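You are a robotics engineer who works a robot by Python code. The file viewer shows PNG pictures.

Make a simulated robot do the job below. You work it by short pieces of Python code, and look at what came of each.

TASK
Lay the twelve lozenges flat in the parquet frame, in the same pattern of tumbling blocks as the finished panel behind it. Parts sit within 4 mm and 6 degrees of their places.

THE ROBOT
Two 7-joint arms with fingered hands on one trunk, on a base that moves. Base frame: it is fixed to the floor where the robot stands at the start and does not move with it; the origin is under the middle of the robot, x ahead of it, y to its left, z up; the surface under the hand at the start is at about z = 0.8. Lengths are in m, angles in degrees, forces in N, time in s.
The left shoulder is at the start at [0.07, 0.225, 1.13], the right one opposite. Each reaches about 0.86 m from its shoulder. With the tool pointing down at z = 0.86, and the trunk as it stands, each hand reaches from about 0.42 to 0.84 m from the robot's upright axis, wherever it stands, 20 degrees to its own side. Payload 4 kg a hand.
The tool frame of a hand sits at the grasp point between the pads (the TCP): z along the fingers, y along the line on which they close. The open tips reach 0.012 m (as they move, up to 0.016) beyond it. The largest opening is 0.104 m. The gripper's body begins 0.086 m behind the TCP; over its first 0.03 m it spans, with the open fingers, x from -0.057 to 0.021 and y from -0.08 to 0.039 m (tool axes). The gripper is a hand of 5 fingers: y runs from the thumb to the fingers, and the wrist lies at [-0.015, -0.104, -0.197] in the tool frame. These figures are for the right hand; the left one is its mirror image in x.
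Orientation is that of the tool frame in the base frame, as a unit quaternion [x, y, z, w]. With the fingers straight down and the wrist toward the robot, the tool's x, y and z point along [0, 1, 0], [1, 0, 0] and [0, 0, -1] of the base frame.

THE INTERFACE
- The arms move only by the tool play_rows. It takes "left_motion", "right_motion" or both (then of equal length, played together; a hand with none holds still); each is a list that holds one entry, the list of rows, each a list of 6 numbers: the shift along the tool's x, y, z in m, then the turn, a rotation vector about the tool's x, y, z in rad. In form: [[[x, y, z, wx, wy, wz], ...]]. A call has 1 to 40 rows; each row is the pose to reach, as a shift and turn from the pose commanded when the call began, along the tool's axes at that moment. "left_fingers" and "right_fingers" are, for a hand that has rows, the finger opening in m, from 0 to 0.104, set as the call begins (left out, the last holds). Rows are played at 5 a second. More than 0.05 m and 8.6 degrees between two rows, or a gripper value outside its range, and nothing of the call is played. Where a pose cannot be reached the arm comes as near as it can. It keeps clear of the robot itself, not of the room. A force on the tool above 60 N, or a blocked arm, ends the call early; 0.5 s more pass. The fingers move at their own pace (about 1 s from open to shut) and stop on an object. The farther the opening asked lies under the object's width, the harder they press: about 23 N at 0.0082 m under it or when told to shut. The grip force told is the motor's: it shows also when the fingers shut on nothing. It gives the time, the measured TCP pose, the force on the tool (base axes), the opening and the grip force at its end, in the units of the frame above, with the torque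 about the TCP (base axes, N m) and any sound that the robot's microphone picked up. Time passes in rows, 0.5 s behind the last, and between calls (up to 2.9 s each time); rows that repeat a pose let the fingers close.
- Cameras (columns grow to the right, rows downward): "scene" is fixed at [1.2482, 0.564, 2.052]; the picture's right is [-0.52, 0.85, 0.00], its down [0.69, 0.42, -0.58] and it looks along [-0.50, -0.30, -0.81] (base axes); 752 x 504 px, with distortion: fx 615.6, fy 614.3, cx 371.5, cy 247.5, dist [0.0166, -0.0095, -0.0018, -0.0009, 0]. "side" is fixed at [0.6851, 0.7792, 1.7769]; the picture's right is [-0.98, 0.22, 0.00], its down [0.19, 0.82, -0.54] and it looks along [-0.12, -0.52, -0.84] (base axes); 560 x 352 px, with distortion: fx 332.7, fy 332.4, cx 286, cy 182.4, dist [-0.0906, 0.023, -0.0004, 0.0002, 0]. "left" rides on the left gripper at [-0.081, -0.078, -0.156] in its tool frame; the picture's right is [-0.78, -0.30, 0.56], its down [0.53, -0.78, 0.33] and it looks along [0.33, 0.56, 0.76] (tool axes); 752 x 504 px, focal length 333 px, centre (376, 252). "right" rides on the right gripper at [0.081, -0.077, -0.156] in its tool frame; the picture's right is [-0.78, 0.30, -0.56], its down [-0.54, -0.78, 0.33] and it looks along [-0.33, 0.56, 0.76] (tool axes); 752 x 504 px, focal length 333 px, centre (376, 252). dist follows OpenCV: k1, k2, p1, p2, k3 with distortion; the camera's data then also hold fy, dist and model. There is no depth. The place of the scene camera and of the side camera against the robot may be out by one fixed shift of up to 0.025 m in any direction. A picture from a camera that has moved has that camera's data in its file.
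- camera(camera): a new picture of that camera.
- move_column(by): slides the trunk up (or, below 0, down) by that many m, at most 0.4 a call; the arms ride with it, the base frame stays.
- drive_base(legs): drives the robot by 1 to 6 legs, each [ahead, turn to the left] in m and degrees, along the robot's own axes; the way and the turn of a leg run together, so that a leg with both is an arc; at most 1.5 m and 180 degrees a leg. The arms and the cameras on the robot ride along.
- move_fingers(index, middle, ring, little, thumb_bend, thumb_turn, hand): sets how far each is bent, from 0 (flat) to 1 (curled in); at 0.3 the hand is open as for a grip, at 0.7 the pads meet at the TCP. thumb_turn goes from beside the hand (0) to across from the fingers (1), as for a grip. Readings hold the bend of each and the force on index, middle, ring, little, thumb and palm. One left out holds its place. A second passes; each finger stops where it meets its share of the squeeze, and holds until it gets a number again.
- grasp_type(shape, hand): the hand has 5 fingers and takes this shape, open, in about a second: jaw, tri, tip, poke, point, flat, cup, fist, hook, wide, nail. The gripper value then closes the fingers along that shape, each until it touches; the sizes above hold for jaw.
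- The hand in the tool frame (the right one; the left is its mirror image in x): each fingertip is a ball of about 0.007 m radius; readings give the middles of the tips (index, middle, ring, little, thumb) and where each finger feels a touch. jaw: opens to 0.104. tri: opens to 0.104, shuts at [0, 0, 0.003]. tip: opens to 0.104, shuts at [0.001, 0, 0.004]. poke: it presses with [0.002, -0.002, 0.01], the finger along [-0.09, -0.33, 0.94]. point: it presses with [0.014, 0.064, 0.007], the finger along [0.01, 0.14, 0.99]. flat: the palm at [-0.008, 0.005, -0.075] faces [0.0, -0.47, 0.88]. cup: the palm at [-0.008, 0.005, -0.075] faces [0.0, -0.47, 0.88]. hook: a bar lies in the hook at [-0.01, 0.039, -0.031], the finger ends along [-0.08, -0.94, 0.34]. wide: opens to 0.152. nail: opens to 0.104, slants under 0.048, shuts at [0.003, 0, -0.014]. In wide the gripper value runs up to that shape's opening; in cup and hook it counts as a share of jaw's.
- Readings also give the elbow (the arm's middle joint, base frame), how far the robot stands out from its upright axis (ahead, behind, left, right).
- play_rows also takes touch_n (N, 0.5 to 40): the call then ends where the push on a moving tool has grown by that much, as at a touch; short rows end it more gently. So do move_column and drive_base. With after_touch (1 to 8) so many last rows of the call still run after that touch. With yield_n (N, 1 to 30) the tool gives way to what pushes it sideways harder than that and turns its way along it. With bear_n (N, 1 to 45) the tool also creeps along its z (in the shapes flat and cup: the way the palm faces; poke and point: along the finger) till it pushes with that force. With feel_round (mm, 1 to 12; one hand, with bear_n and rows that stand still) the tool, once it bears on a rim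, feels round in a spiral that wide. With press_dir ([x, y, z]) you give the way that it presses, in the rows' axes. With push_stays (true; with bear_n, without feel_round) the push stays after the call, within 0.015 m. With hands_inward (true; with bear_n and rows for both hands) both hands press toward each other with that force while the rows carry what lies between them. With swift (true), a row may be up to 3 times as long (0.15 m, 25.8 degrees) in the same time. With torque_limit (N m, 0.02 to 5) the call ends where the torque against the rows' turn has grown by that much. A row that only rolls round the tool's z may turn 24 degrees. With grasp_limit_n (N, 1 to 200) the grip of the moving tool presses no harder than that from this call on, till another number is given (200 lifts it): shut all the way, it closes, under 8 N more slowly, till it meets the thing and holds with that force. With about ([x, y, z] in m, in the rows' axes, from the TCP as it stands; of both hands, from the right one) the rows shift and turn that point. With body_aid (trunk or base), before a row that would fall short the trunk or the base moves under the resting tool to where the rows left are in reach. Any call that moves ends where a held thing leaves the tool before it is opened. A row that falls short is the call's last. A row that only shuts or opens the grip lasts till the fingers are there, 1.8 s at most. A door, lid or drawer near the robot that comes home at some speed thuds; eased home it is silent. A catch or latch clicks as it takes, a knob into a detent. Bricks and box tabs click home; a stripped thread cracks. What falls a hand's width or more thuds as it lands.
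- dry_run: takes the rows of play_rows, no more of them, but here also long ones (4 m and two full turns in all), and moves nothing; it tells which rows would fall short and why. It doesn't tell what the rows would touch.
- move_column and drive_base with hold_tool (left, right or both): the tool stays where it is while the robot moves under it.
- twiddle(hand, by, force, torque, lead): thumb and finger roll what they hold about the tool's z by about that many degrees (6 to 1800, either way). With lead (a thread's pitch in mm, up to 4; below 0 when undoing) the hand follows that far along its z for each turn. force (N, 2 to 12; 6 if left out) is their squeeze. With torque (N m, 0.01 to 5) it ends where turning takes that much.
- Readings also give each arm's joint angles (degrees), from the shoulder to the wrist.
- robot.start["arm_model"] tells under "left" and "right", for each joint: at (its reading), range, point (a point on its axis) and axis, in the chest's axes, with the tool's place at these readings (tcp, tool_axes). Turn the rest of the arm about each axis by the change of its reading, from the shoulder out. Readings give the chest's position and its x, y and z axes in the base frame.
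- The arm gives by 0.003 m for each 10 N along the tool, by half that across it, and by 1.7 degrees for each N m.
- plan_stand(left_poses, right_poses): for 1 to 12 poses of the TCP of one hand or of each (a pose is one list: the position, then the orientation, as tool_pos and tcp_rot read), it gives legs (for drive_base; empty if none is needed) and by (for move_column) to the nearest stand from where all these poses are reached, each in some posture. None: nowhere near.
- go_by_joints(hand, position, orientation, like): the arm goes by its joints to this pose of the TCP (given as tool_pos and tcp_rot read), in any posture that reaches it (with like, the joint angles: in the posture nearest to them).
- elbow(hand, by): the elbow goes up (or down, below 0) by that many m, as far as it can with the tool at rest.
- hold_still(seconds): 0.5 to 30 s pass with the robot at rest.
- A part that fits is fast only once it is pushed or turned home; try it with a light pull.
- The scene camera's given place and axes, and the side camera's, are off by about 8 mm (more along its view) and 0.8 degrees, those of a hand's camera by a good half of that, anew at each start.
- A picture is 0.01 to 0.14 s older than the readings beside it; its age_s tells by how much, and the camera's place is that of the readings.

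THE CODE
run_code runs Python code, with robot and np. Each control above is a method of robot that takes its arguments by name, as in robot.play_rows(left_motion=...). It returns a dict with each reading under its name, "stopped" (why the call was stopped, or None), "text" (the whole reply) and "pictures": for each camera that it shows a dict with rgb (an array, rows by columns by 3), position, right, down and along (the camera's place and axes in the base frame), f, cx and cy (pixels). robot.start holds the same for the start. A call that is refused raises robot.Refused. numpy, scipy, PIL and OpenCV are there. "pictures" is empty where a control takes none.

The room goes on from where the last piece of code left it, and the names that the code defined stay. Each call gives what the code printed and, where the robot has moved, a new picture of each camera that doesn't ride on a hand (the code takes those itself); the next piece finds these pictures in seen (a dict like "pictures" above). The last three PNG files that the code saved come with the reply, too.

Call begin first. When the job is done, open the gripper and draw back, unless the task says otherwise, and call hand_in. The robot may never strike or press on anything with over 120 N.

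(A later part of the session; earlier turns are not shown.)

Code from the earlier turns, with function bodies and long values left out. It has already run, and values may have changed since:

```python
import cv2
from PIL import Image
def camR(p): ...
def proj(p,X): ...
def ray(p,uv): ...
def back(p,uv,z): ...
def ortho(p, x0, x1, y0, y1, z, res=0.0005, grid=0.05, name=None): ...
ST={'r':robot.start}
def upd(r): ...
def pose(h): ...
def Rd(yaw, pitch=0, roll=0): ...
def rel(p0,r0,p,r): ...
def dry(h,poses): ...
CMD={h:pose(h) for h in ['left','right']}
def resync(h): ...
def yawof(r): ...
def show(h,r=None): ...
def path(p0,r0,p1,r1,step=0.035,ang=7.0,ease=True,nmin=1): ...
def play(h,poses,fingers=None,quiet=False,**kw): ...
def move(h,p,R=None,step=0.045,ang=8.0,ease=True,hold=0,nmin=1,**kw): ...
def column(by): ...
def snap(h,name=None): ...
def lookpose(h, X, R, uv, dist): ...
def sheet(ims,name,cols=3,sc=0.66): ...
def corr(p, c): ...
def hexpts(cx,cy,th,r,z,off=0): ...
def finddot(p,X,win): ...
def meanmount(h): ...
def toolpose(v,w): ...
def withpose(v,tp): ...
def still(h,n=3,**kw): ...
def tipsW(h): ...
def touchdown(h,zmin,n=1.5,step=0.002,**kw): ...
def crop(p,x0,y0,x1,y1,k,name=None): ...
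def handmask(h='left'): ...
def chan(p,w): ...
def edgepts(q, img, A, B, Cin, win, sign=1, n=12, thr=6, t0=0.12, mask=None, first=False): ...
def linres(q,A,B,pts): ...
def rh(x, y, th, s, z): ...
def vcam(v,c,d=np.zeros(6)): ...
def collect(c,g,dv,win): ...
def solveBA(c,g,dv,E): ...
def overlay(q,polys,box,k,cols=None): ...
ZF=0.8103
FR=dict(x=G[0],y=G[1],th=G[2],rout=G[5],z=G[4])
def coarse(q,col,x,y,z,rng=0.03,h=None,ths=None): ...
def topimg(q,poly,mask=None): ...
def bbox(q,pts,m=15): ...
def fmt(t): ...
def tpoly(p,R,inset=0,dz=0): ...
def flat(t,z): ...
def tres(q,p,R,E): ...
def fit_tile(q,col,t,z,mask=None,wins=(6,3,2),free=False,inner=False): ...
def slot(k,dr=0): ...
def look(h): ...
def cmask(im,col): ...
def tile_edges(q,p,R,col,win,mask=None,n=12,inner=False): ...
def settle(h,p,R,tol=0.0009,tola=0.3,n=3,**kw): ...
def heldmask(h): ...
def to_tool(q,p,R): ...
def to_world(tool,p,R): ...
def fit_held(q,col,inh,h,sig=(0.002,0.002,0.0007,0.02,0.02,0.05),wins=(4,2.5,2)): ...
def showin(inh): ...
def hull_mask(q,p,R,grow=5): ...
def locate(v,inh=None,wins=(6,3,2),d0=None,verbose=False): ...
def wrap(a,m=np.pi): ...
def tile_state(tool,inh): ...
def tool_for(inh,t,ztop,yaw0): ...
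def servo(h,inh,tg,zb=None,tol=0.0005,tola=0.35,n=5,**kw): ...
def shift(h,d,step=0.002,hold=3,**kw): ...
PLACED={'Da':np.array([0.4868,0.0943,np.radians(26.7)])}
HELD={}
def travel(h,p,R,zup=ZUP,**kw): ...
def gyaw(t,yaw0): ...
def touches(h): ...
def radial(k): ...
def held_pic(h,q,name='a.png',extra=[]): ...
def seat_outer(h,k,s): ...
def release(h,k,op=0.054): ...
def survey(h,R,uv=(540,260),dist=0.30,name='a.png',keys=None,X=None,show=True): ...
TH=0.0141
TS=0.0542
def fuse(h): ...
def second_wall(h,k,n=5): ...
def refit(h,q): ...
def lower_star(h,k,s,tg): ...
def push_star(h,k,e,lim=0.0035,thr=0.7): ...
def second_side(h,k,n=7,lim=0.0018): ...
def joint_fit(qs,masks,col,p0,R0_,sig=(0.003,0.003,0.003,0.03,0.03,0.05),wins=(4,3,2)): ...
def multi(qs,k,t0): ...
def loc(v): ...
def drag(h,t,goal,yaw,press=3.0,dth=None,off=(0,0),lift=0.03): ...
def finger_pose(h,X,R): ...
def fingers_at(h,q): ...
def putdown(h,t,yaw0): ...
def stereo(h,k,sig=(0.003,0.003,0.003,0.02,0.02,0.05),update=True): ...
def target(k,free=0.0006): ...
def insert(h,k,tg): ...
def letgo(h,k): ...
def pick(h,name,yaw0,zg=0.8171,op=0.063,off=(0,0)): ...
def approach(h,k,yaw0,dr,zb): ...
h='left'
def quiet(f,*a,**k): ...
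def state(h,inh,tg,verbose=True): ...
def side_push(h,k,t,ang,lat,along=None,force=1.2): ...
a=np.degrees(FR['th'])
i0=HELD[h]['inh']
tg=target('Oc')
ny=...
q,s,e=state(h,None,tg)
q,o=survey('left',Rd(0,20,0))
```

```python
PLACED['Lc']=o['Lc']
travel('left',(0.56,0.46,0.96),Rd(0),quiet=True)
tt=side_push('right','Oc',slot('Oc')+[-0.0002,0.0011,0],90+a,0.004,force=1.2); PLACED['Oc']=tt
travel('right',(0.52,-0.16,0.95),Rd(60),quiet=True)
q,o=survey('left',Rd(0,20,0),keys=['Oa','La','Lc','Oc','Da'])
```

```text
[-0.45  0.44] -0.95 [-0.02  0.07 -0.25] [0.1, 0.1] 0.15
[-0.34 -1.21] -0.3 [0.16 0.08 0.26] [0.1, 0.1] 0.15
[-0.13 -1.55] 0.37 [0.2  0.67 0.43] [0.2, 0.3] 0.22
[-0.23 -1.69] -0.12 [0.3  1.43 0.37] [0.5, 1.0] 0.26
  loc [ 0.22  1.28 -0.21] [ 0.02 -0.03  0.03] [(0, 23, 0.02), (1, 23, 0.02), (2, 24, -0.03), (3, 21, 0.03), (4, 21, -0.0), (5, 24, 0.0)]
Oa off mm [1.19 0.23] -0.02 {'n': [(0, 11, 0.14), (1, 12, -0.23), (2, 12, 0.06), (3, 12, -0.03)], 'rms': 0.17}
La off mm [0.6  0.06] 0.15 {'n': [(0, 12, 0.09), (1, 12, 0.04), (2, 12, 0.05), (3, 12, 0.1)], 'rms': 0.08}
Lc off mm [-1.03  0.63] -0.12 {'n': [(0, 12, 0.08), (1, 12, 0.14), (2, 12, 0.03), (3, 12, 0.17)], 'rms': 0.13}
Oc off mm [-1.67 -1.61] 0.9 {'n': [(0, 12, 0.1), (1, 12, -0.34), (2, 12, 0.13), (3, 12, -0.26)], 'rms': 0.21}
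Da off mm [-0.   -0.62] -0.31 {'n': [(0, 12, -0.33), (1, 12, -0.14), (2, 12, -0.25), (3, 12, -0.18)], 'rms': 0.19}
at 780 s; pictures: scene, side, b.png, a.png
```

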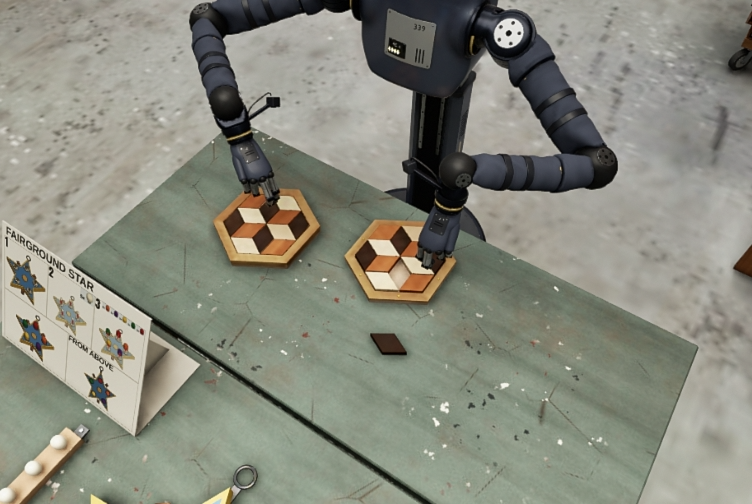

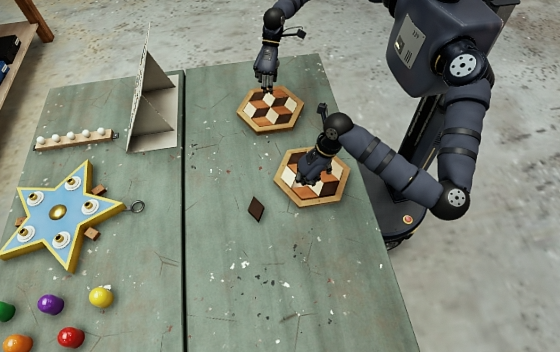

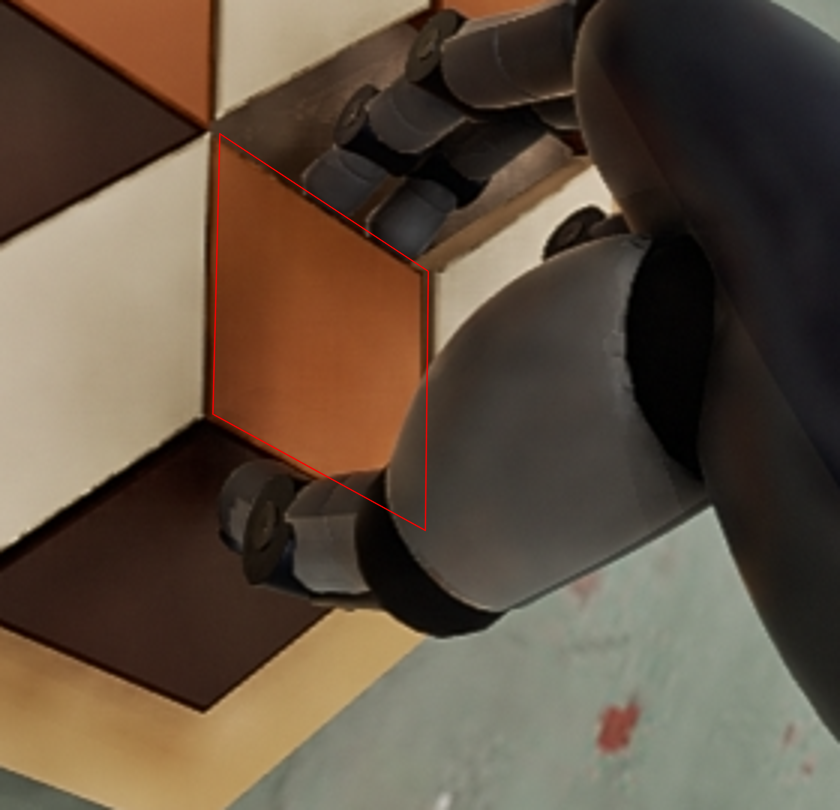

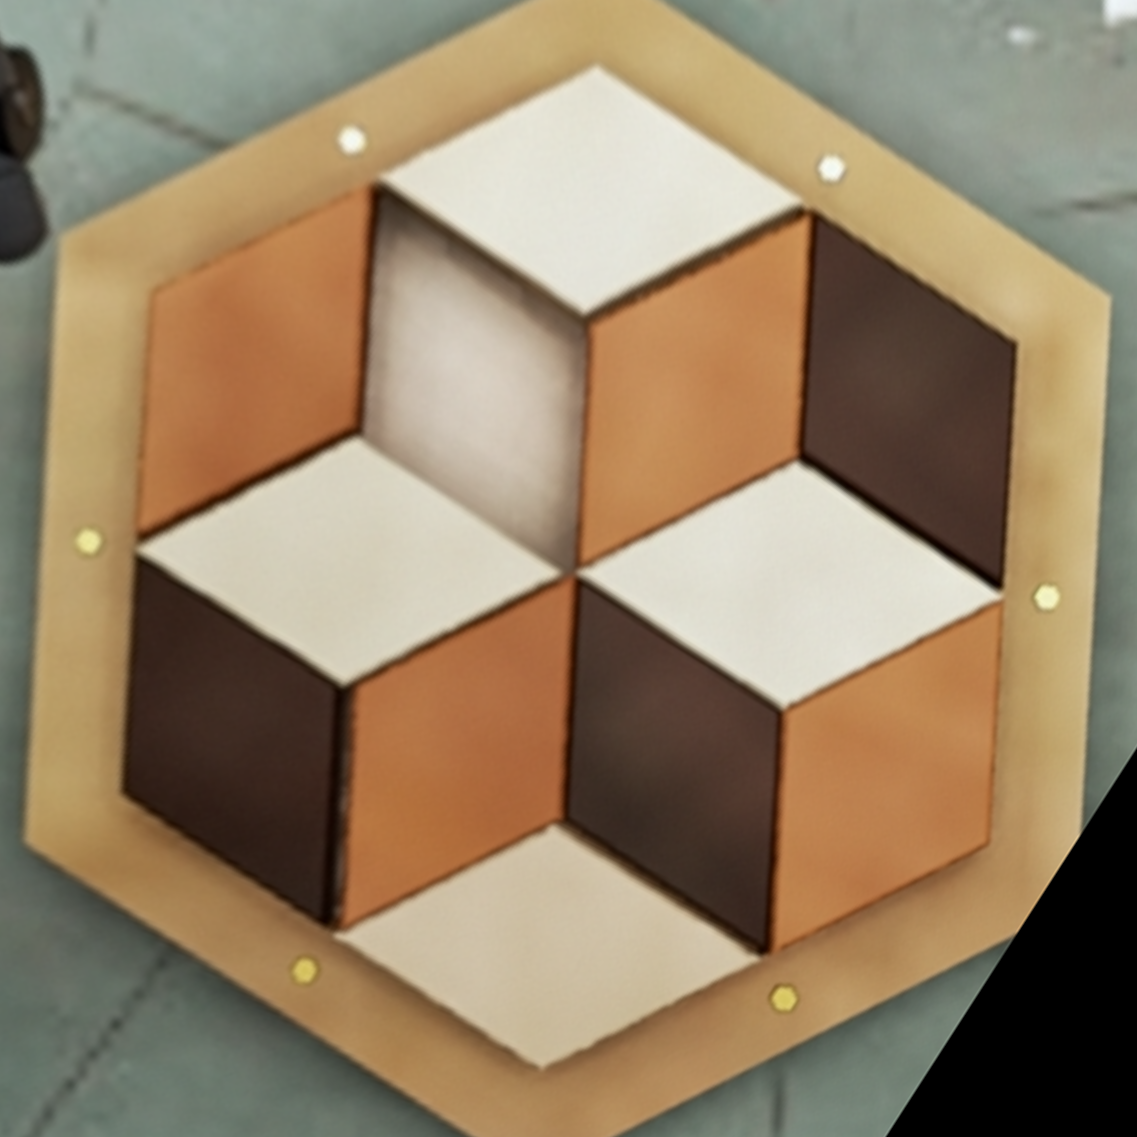

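```python
PLACED['Oc']=slot('Oc')+[-0.001,-0.0015,0]; PLACED['Lc']=slot('Lc')+[-0.0011,0.0006,0]; PLACED['Oa']=slot('Oa')+[0.0004,0.0004,0]; PLACED['La']=slot('La')+[0.00045,0.0001,0]
h='left'
INH=pick(h,'D3',30,zg=0.8168); fuse(h); print(ST['r']['left_finger_gap'])
```

```text
D3 (0.6632,0.2552,89.77°) 0.85 {'n': [(0, 6, 0.05), (1, 11, -0.02), (2, 12, 0.01), (3, 12, 0.04)], 'rms': 0.06}
  corr [  0.2  -1.3 -18.9] {'n': [(0, 8, 0.02), (1, 9, 0.05), (2, 12, -0.01), (3, 12, 0.01)], 'rms': 0.09}
t=788.5 left pos [0.6639 0.2538 0.8161] err mm [ 1.4 -0.7 -0. ] deg [-0.26 -0.12 -0.02] F [-0.1, -0.4, -0.3] gap 0.0422 grip 8.1 stop None
  in hand mm [-0.76 -1.27  0.94] normal [-0.007 -0.005 -1.   ] long [ 0.854  0.519 -0.008]
   {'n': [(1, 8, 0.02), (2, 12, -0.01), (3, 8, 0.19)], 'rms': 0.08} [4.3, 3.3, 0.1, 0.1, 7.6, 0.1] [[-0.0081, 0.0221, 0.0039], [0.008, 0.0231, 0.0023], None, None, [0.0002, -0.0244, 0.0026]]
  test 0.0424 [4.4, 3.3, 0.1, 0.0, 7.6, 0.0] [[-0.0091, 0.0229, 0.0039], [0.0087, 0.0231, 0.0021], None, None, [-0.0002, -0.0252, 0.003]]
  held d mm [-0.38  0.65  0.11] deg [-0.26 -0.62  0.33] [(1, 13, 0.11), (2, 20, 0.03), (3, 15, -0.18)]
   [4.3, 3.3, 0.0, 0.0, 7.5, 0.1] [[-0.0087, 0.0222, 0.005], [0.0085, 0.0234, 0.0028], None, None, [-0.0003, -0.0252, 0.003]]
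  touch y -1.2 cam -1.27
0.0424
at 794 s; pictures: scene, side, a.png
```

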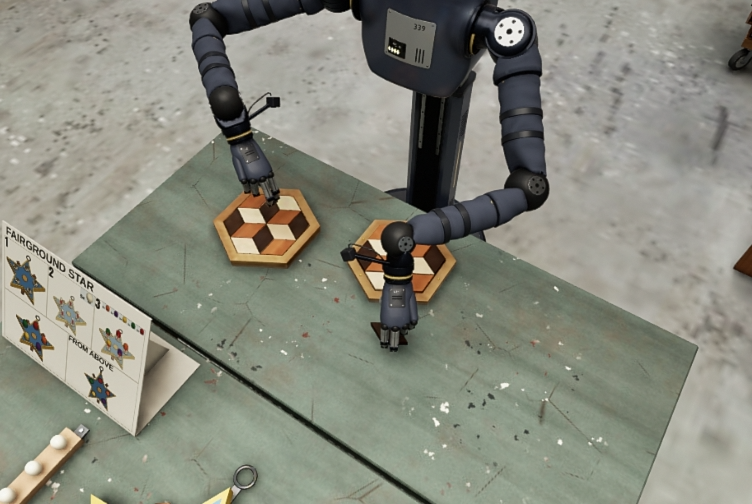

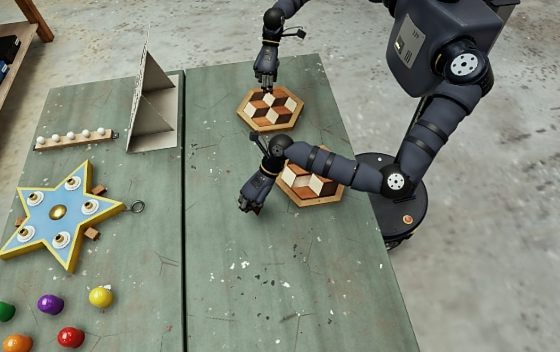

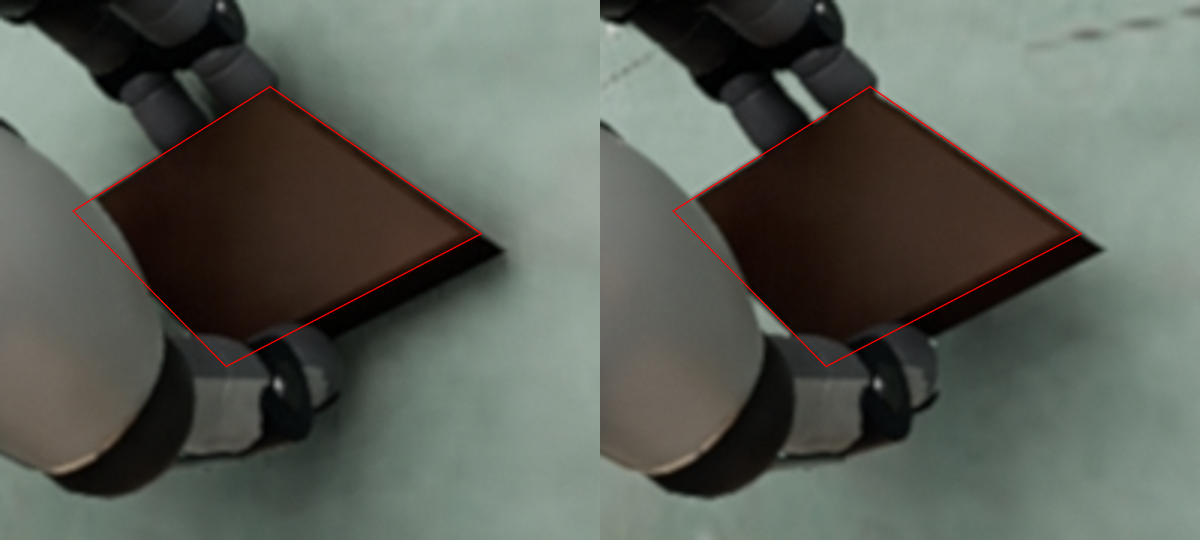

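```python
q,s,e=approach('left','Dc',-33,-0.0005,0.021)
travel('right',(0.53,-0.01,0.89),Rd(80),quiet=True)
INH=stereo('left','Dc')
tg=target('Dc')
print(tg)
```

```text
err [-0.81  0.72] 0.48° bottom 30.9 inh [-0.3 -1.6  0.9] touch y -2.0 F [0.17, 0.0, -0.69] [3.5, 4.0, 0.0, 0.0, 7.2]
  err [ 0.78 -0.3 ] -0.29° bottom 21.7 inh [-0.2 -1.7  0.9] touch y -1.8 F [-0.1, 0.16, -0.49] [3.6, 3.8, 0.0, 0.1, 7.3]
  loc [-0.44 -0.06  0.4 ] [0.01 0.02 0.05] [(1, 13, 0.02), (4, 24, 0.01), (5, 18, 0.02)]
  loc [0.23 0.14 0.4 ] [ 0.1   0.12 -0.05] [(0, 16, 0.07), (1, 17, -0.04), (3, 24, -0.02), (4, 24, 0.01), (5, 22, -0.04)]
d mm [-0.28 -0.25 -0.16] deg [ 2.55 -0.52  1.15]
[(1, 14, -0.03, 0.26), (2, 20, -0.02, 0.23), (3, 16, 0.1, 0.58)]
[(0, 20, -0.02, 0.13), (1, 20, 0.22, 0.46), (2, 20, 0.2, 0.25)]
  in hand mm [-0.6  -1.76  1.1 ] normal [-0.049  0.012 -0.999] long [ 0.864  0.502 -0.037]
  touch y -1.32 cam -1.65
  Oa Oc play mm 3.33
  La Lc play mm 2.92
  target offset [-0.89 -0.52] radial -1.03
[0.49130297 0.18946701 0.46601573]
at 801 s; pictures: scene, side, b.png, c.png
```

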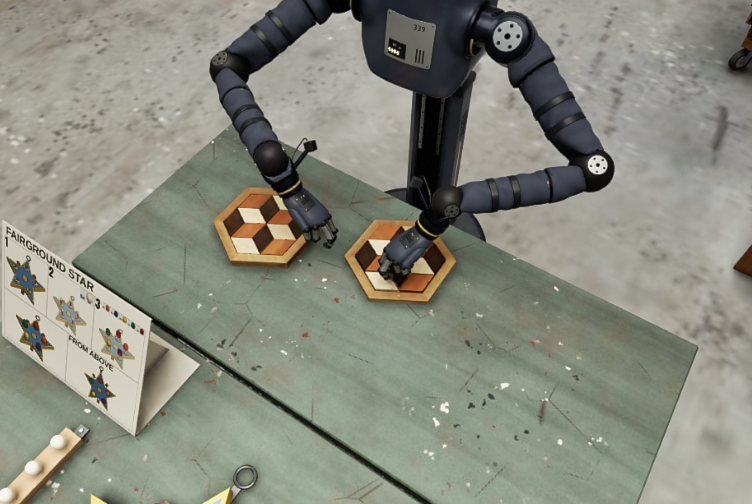

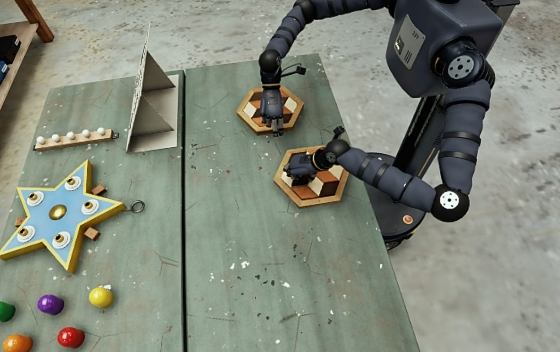

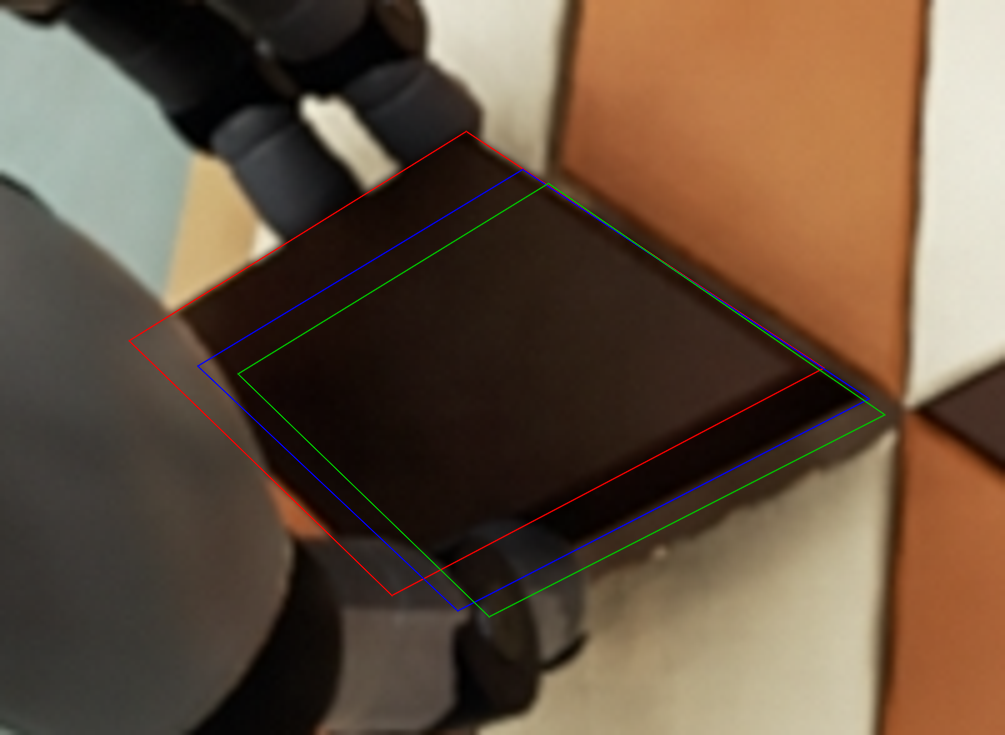

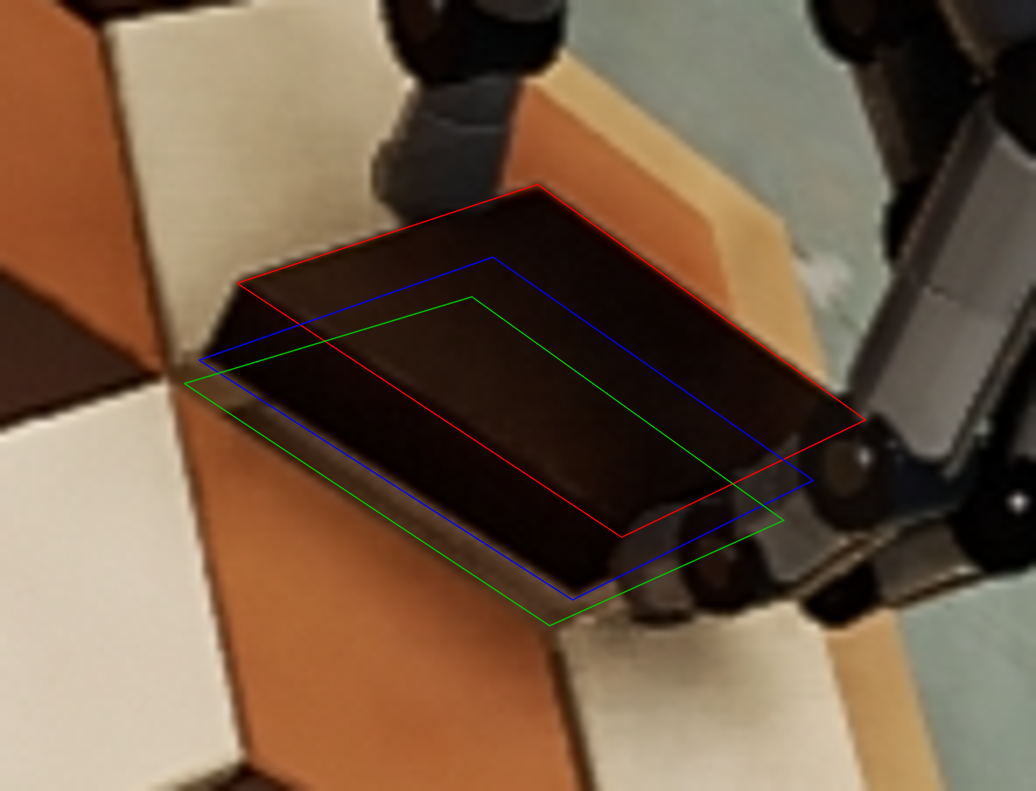

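```python
q,s,e=insert('left','Dc',tg)
new=stereo('left','Dc',update=False)
q=locate(snap('left'),HELD['left']['inh'])
pw=to_world(q['tool'],*new)
print('tile pos',pw[0],'err mm',((pw[0][:2]-tg[:2])*1000).round(2),'top corners z over floor', ((tpoly(*pw)[:,2]-ZF)*1000).round(1))
```

```text
err [ 0.65 -0.21] 0.88° bottom 21.0 inh [-0.5 -1.7  1.1] touch y -1.3 F [0.17, 0.04, -0.64] [3.8, 3.6, 0.1, 0.0, 7.3]
  err [0.18 0.61] -0.03° bottom 18.2 inh [-0.6 -1.7  1.1] touch y -2.1 F [-0.14, 0.36, -0.28] [4.0, 3.5, 0.1, 0.0, 7.5]
  err [-0.14  0.42] -0.25° bottom 17.7 inh [-0.2 -1.6  1.1] touch y -1.7 F [0.12, 0.24, -0.13] [4.0, 3.9, 0.0, 0.1, 7.8]
  err [ 0.54 -0.33] -0.33° bottom 17.5 inh [-0.2 -1.6  1.1] touch y -1.8 F [-0.02, 0.09, -0.38] [3.9, 3.9, 0.0, 0.0, 7.7]
  err [ 0.42 -0.12] 0.27° bottom 17.7 inh [-0.3 -1.7  1.1] touch y -1.5 F [-0.17, -0.18, -0.26] [3.9, 3.8, 0.1, 0.1, 7.6]
  err [-0.53  0.19] 0.14° bottom 17.6 inh [-0.3 -1.6  1.1] touch y -1.3 F [0.02, 0.04, -0.53] [3.9, 3.8, 0.1, 0.0, 7.6]
  err [-0.19  0.45] -0.32° bottom 17.2 inh [-0.3 -1.7  1.1] touch y -1.6 F [0.05, -0.03, -0.5] [3.9, 3.8, 0.1, 0.0, 7.7]
  err [0.56 0.71] -1.00° bottom 12.6 inh [-0.2 -1.6  1.1] touch y -1.5 F [-0.14, 0.32, -0.28] [4.1, 3.4, 0.0, 0.0, 7.6]
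t=808.4 left pos [0.4924 0.1902 0.8378] err mm [-0.3  2.1  8. ] deg [ 0.21 -0.15 -0.04] F [-0.5, 0.1, 1.0] gap 0.0413 grip 7.8 stop stopped in row 2 (left hand): the force on the tool changed by as much as was asked; the commanded pose now lies on the row's line, as far along as the tool got
  err [0.07 0.48] -0.77° bottom 12.2 inh [-0.3 -1.6  1.1] touch y -2.1 F [-0.17, 0.33, 0.52] [4.2, 3.3, 0.0, 0.0, 8.6]
  loc [ 0.31 -0.79 -0.24] [-0.01 -0.03  0.02] [(1, 12, 0.03), (4, 24, -0.0), (5, 18, -0.0)]
  loc [0.19 0.2  0.46] [ 0.13  0.08 -0.07] [(0, 15, 0.06), (1, 20, -0.03), (3, 24, 0.03), (4, 24, 0.0), (5, 21, -0.02)]
d mm [ 0.01 -0.07 -0.22] deg [-0.41  0.2  -0.13]
[(1, 13, -0.03, 0.16), (2, 20, -0.09, 0.18), (3, 16, 0.25, 0.53)]
[(0, 20, 0.02, 0.25), (1, 20, 0.25, 0.41), (2, 20, 0.14, 0.13)]
  in hand mm [-0.38 -1.58  1.31] normal [-0.042  0.009 -0.999] long [ 0.856  0.516 -0.031]
  touch y -2.07 cam -1.62
tile pos [0.49141303 0.18988064 0.83632767] err mm [0.11 0.41] top corners z over floor [27.8 26.8 24.3 25.2]
at 809 s; pictures: scene, side, b.png, c.png
```

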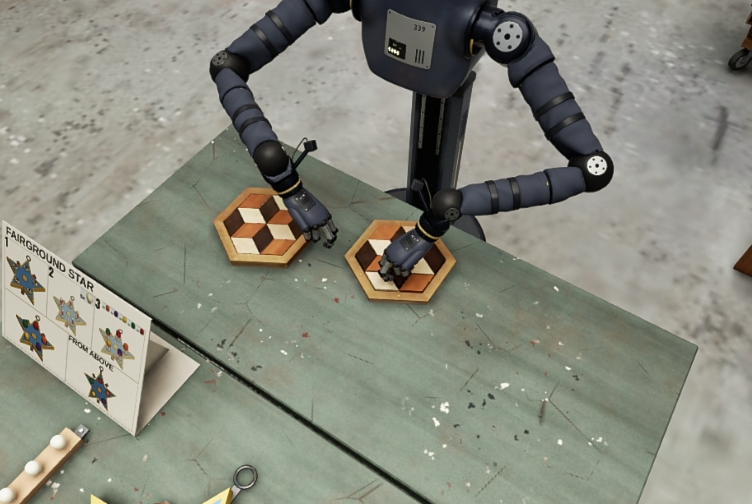

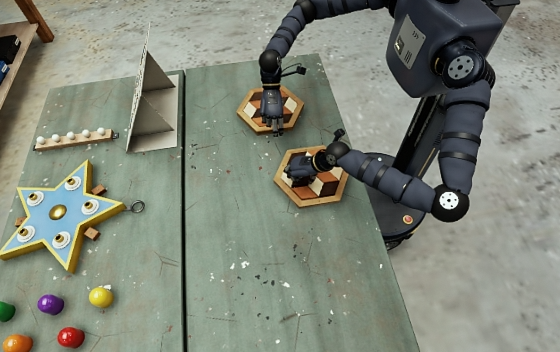

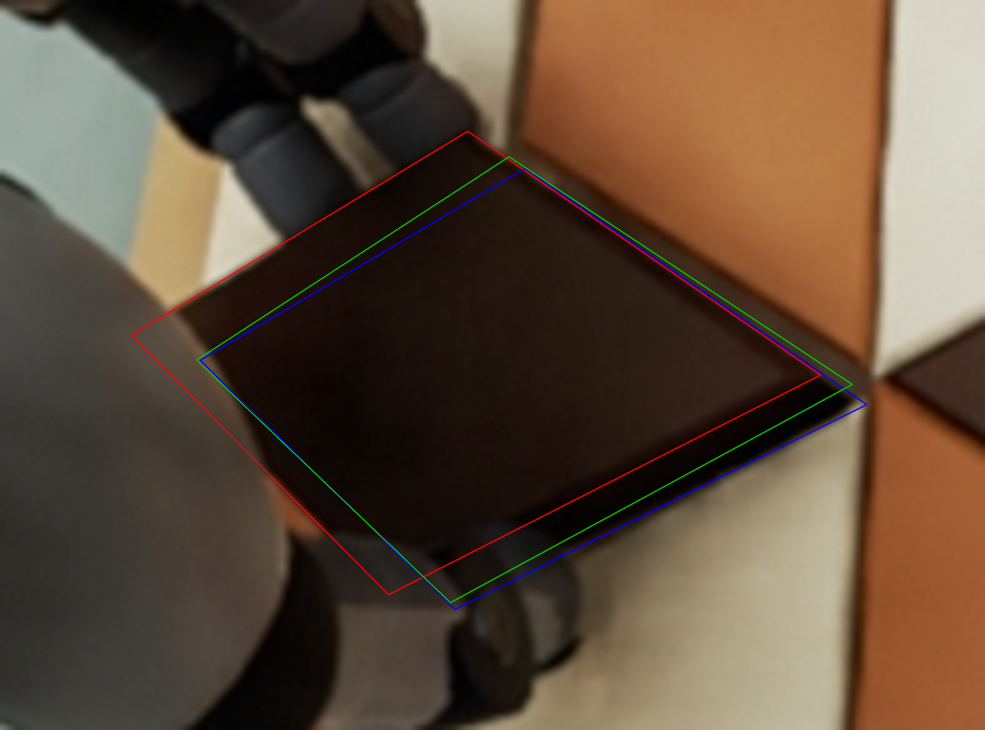

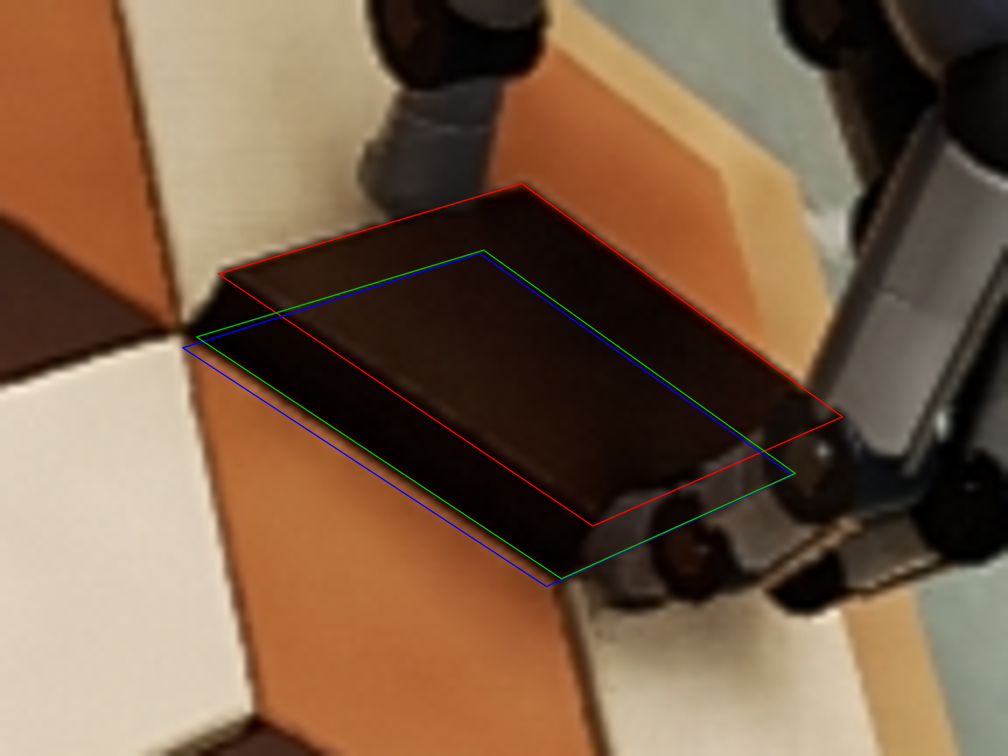

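```python
letgo('left','Dc')
print(ST['r'].get('sound'), ST['r']['text'][-600:])
```

```text
None 1, 0.1, 0.1, 0.0, 0.0]
right_fingertips: [[0.0089, 0.032, 0.0037], [-0.0088, 0.0318, 0.0034], [-0.0249, -0.007, -0.0551], [-0.0357, -0.0081, -0.0616], [0.0002, -0.0334, 0.0028]]
right_joint angles: [64.5, 29.0, -77.0, 88.7, 84.2, -55.9, -27.3]
right_elbow: [0.3459, -0.3653, 1.0973]
left joints allow a turn about the tool's z of: [190.0, -80.0]
trunk travel left (down, up): [-0.717, 0.223]
robot x, y, heading: [0.0042, 0.0022, 0.0]
stands out: [0.593, 0.27, 0.57, 0.441]
chest position: [0.0038, -0.0012, 1.2218]
chest axes: [[1.0, 0.0027, -0.0001], [-0.0027, 1.0, -0.0001], [0.0001, 0.0001, 1.0]]
at 813 s; pictures: scene, side, b.png, c.png
```

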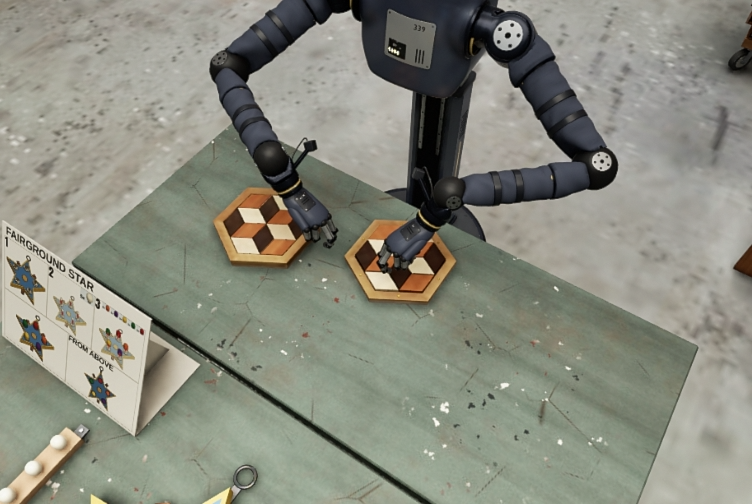

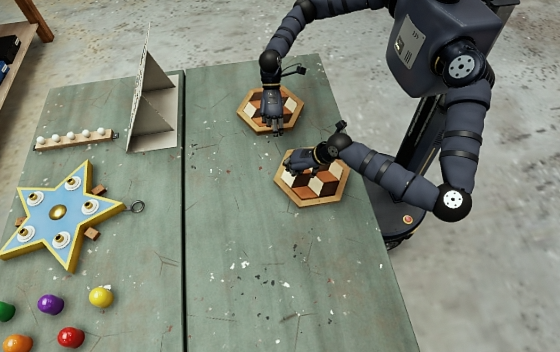

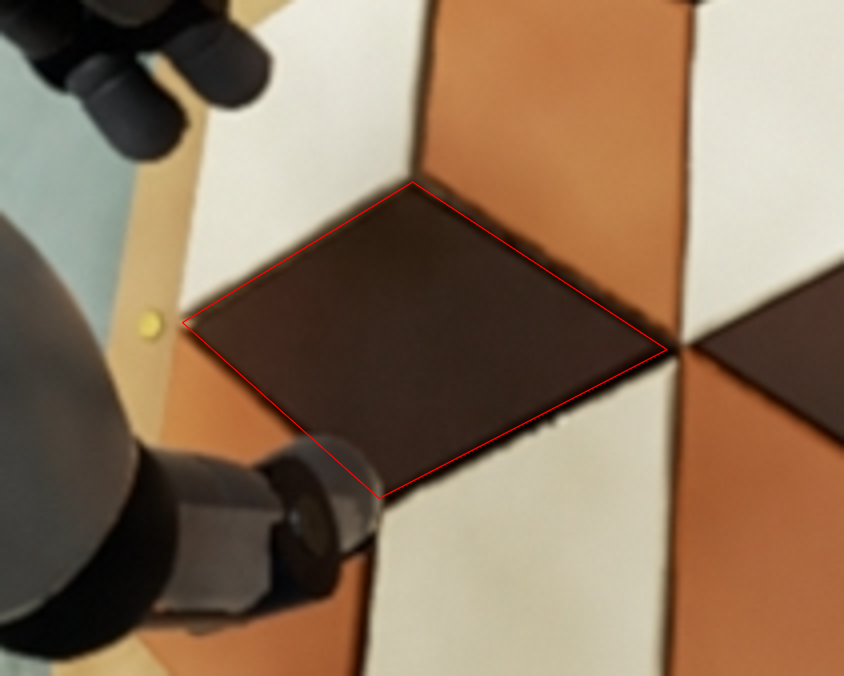

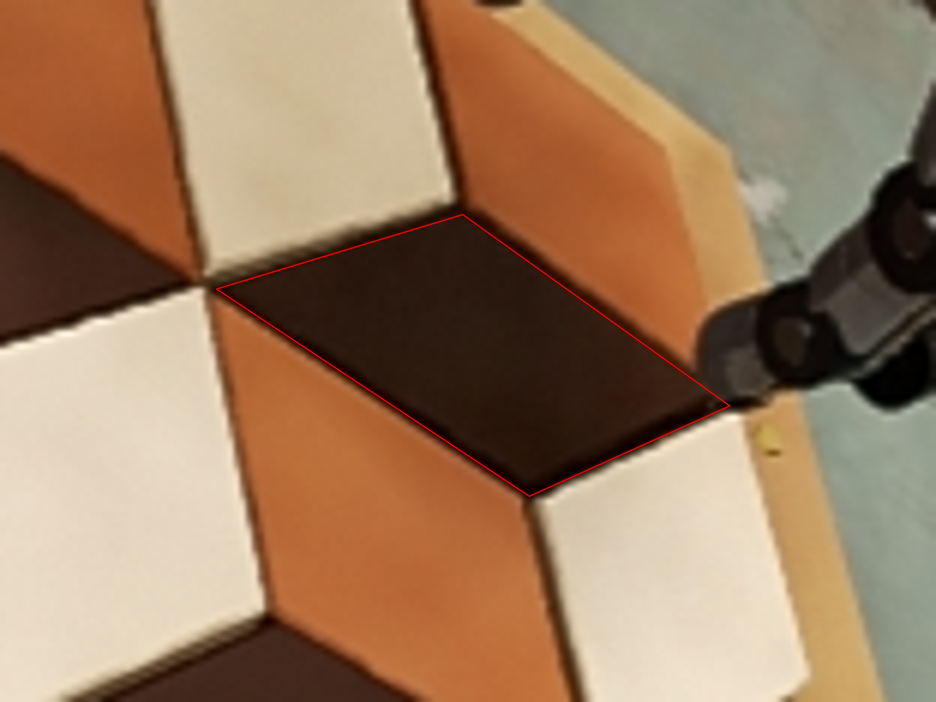

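```python
travel('right',(0.52,-0.16,0.95),Rd(60),quiet=True)
q,o=survey('left',Rd(0,20,0))
Image.fromarray(q['rgb']).resize((1504,1008),Image.LANCZOS).save('b.png')
```

```text
loc [-0.   -0.07  1.02] [-0.   -0.04  0.08] [(0, 22, 0.0), (1, 23, 0.01), (2, 24, -0.04), (3, 21, 0.05), (4, 21, -0.0), (5, 24, -0.04)]
Da off mm [ 0.05 -0.55] -0.26 {'n': [(0, 12, -0.26), (1, 12, -0.12), (2, 12, -0.22), (3, 12, -0.17)], 'rms': 0.2}
Lb off mm [-0.45 -0.26] 0.41 {'n': [(0, 12, -0.14), (1, 12, -0.28), (2, 12, -0.27), (3, 12, -0.31)], 'rms': 0.27}
Db off mm [-0.1   0.29] -0.17 {'n': [(0, 12, -0.14), (1, 12, -0.11), (2, 12, -0.12), (3, 11, -1.34)], 'rms': 0.15}
Oa off mm [1.26 0.22] 0.08 {'n': [(0, 12, 0.03), (1, 12, -0.92), (2, 12, 0.06), (3, 12, -0.04)], 'rms': 0.1}
Ob off mm [ 0.59 -0.31] 0.99 {'n': [(1, 12, -0.58), (2, 12, -0.05), (3, 12, -0.43)], 'rms': 0.45}
La off mm [0.67 0.05] -0.02 {'n': [(0, 12, 0.0), (1, 12, 0.03), (2, 12, -0.01), (3, 12, 0.03)], 'rms': 0.06}
Ld off mm [-0.67 -0.87] 0.41 {'n': [(0, 12, 0.19), (1, 12, 0.04), (2, 12, 0.2), (3, 12, 0.03)], 'rms': 0.11}
Dd off mm [-0.42 -1.31] 0.49 {'n': [(0, 12, 0.35), (1, 12, 1.21), (2, 12, 0.35), (3, 12, 0.17)], 'rms': 0.35}
Od off mm [-1.23 -1.95] 0.5 {'n': [(0, 12, -0.08), (1, 12, -0.42), (2, 12, -0.06), (3, 12, -0.16)], 'rms': 0.19}
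Lc off mm [-0.94  0.45] 0.05 {'n': [(0, 12, 0.15), (1, 12, 0.19), (2, 12, 0.26), (3, 12, 0.23)], 'rms': 0.18}
Oc off mm [-1.79 -1.29] 0.68 {'n': [(0, 12, 0.27), (1, 12, -0.14), (2, 12, 0.12), (3, 12, -0.13)], 'rms': 0.18}
Dc off mm [ 1.15 -0.52] 3.05 {'n': [(0, 12, 1.03), (1, 9, 1.44), (2, 12, 0.21), (3, 12, 1.05)], 'rms': 0.77}
at 817 s; pictures: scene, side, a.png, b.png
```

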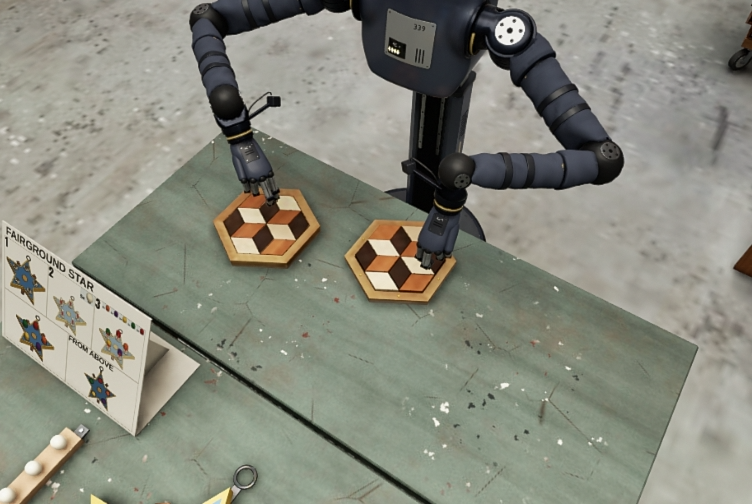

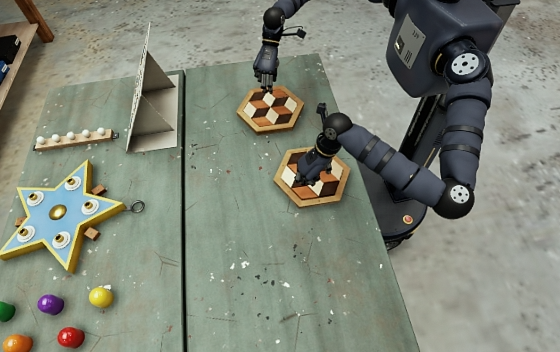

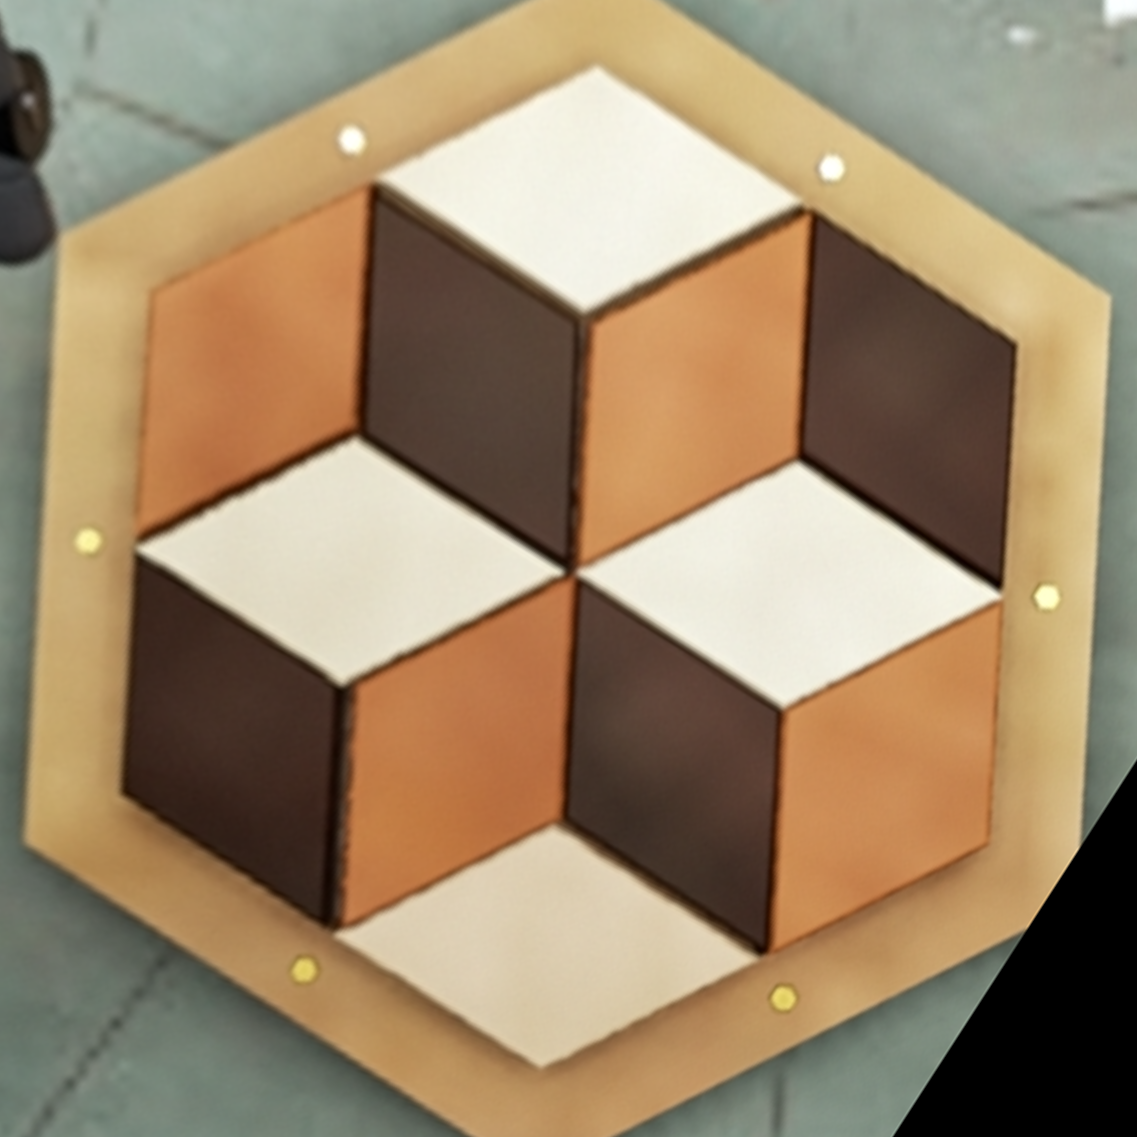

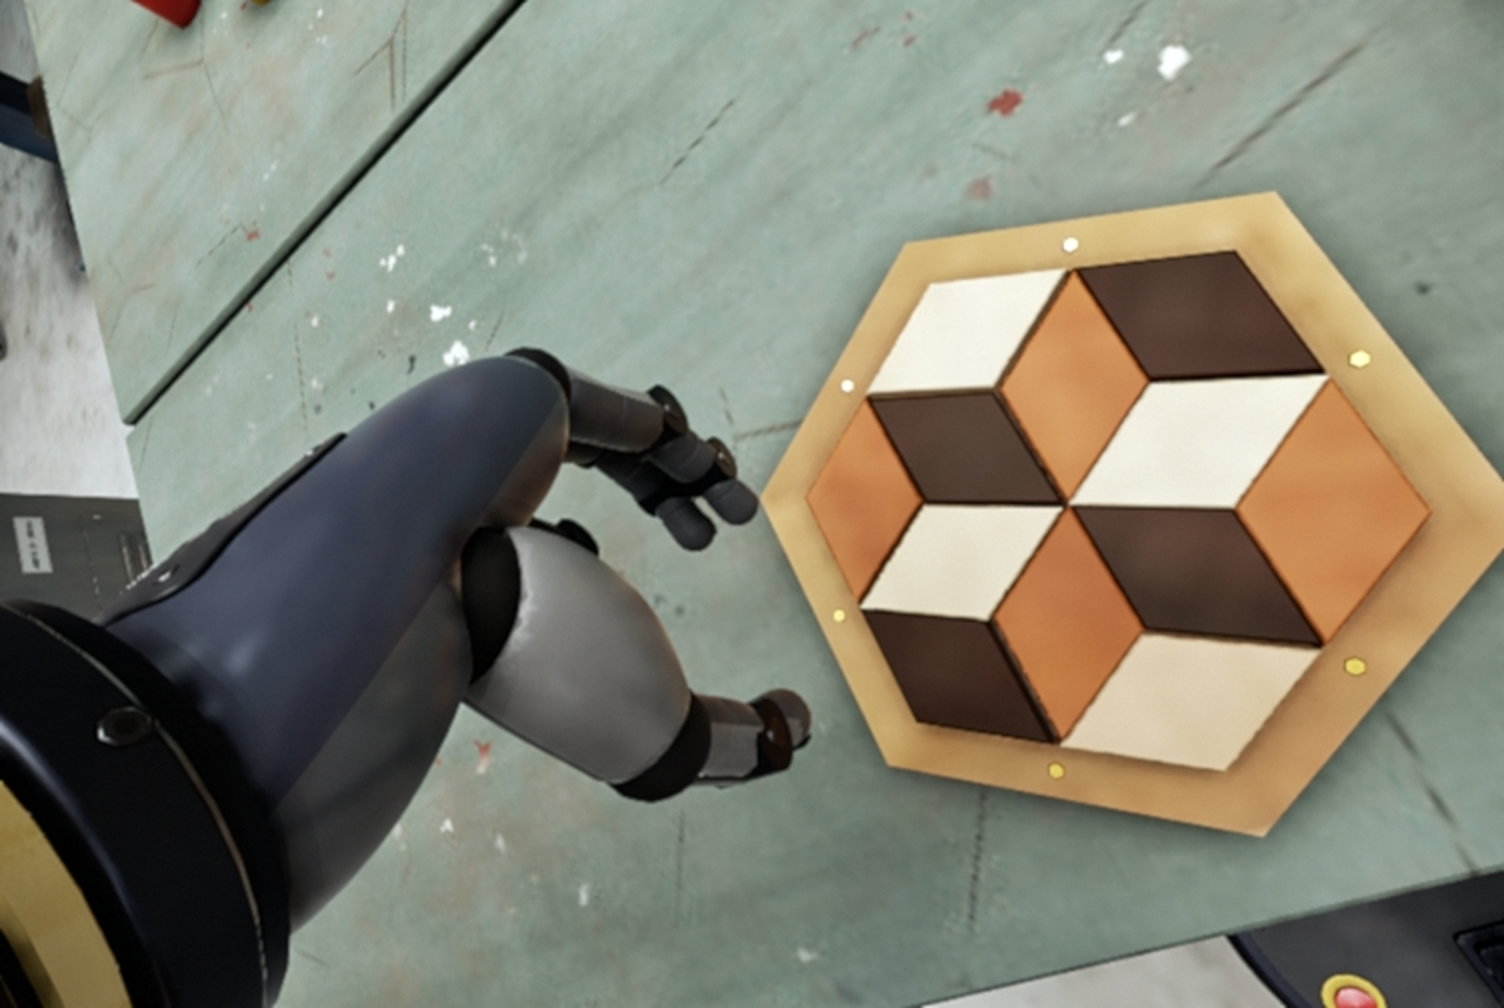

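```python
qa=q
for R,uv,dist in [(Rd(-30,35,0),(540,260),0.27),(Rd(-20,45,0),(520,260),0.27)]:
    p=lookpose('left',[FR['x'],FR['y'],0.82],R,uv,dist); print(p.round(3))
    p0,r0=CMD['left']
    print(dry('left',path(p0,r0,p,R,0.04,6.5))['text'].split('\n')[0])
```

```text
[0.529 0.225 0.908]
every row is in reach
[0.522 0.225 0.902]
every row is in reach
at 817 s; pictures: scene, side
```

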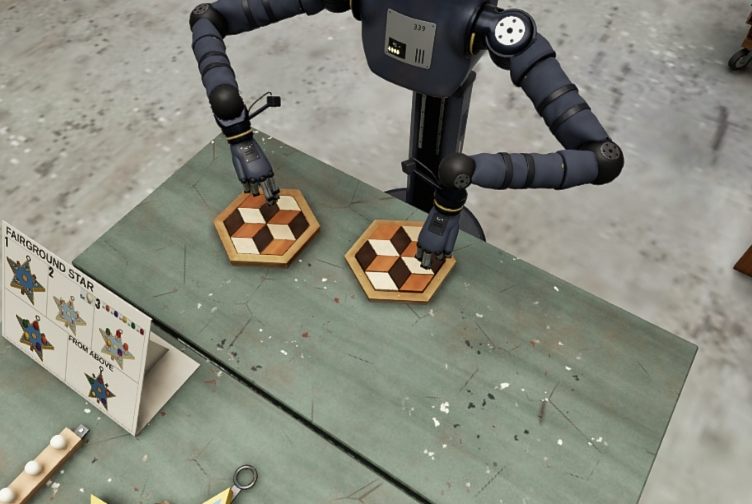

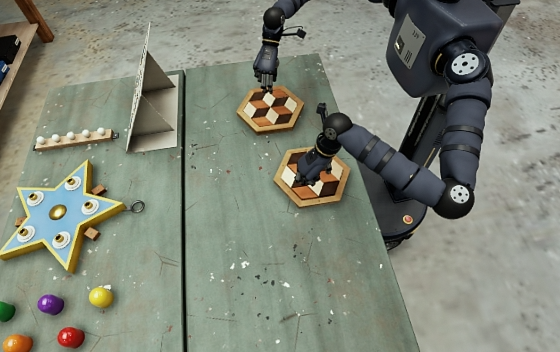

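```python
travel('left',(0.50,0.40,0.93),Rd(-40),quiet=True)
travel('right',(0.53,-0.03,0.905),Rd(80),quiet=True)
ql=locate(snap('left'),verbose=True); qr=locate(snap('right'),verbose=True)
pol=[rh(*slot(k),TS,ZF+TH) for k in PLACED]
ims=[]
for qq in (ql,qr):
    print(qq['position'].round(3))
    bb=bbox(qq,np.vstack(pol),35); print(bb)
    ims.append(overlay(qq,[],bb,4))
Image.fromarray(ims[0]).save('b.png'); Image.fromarray(ims[1]).save('c.png')
A=[ortho(qq,FR['x']-0.12,FR['x']+0.12,FR['y']-0.12,FR['y']+0.12,ZF+TH,res=0.0004,grid=0) for qq in (qa,ql,qr)]
for im in A:
    for P in pol:
        pts=np.c_[(FR['y']+0.12-P[:,1])/0.0004,(FR['x']+0.12-P[:,0])/0.0004]
        cv2.polylines(im,[np.round(pts*16).astype(np.int32)],True,(0,160,255),1,cv2.LINE_AA,4)
Image.fromarray(np.hstack(A)).save('a.png')
```

```text
loc [ 0.09 -0.76 -0.27] [ 0.04  0.   -0.04] [(0, 24, 0.02), (1, 24, 0.03), (2, 9, 0.02), (5, 20, 0.03)]
  loc [ 1.07 -0.48  0.55] [ 0.08  0.03 -0.03] [(0, 23, 0.01), (1, 24, -0.02), (3, 24, -0.01), (4, 24, 0.01), (5, 24, -0.02)]
[0.383 0.39  1.084]
(450, 0, 752, 240)
[ 0.44  -0.093  1.066]
(127, 0, 413, 245)
at 822 s; pictures: scene, side, b.png, c.png, a.png
```

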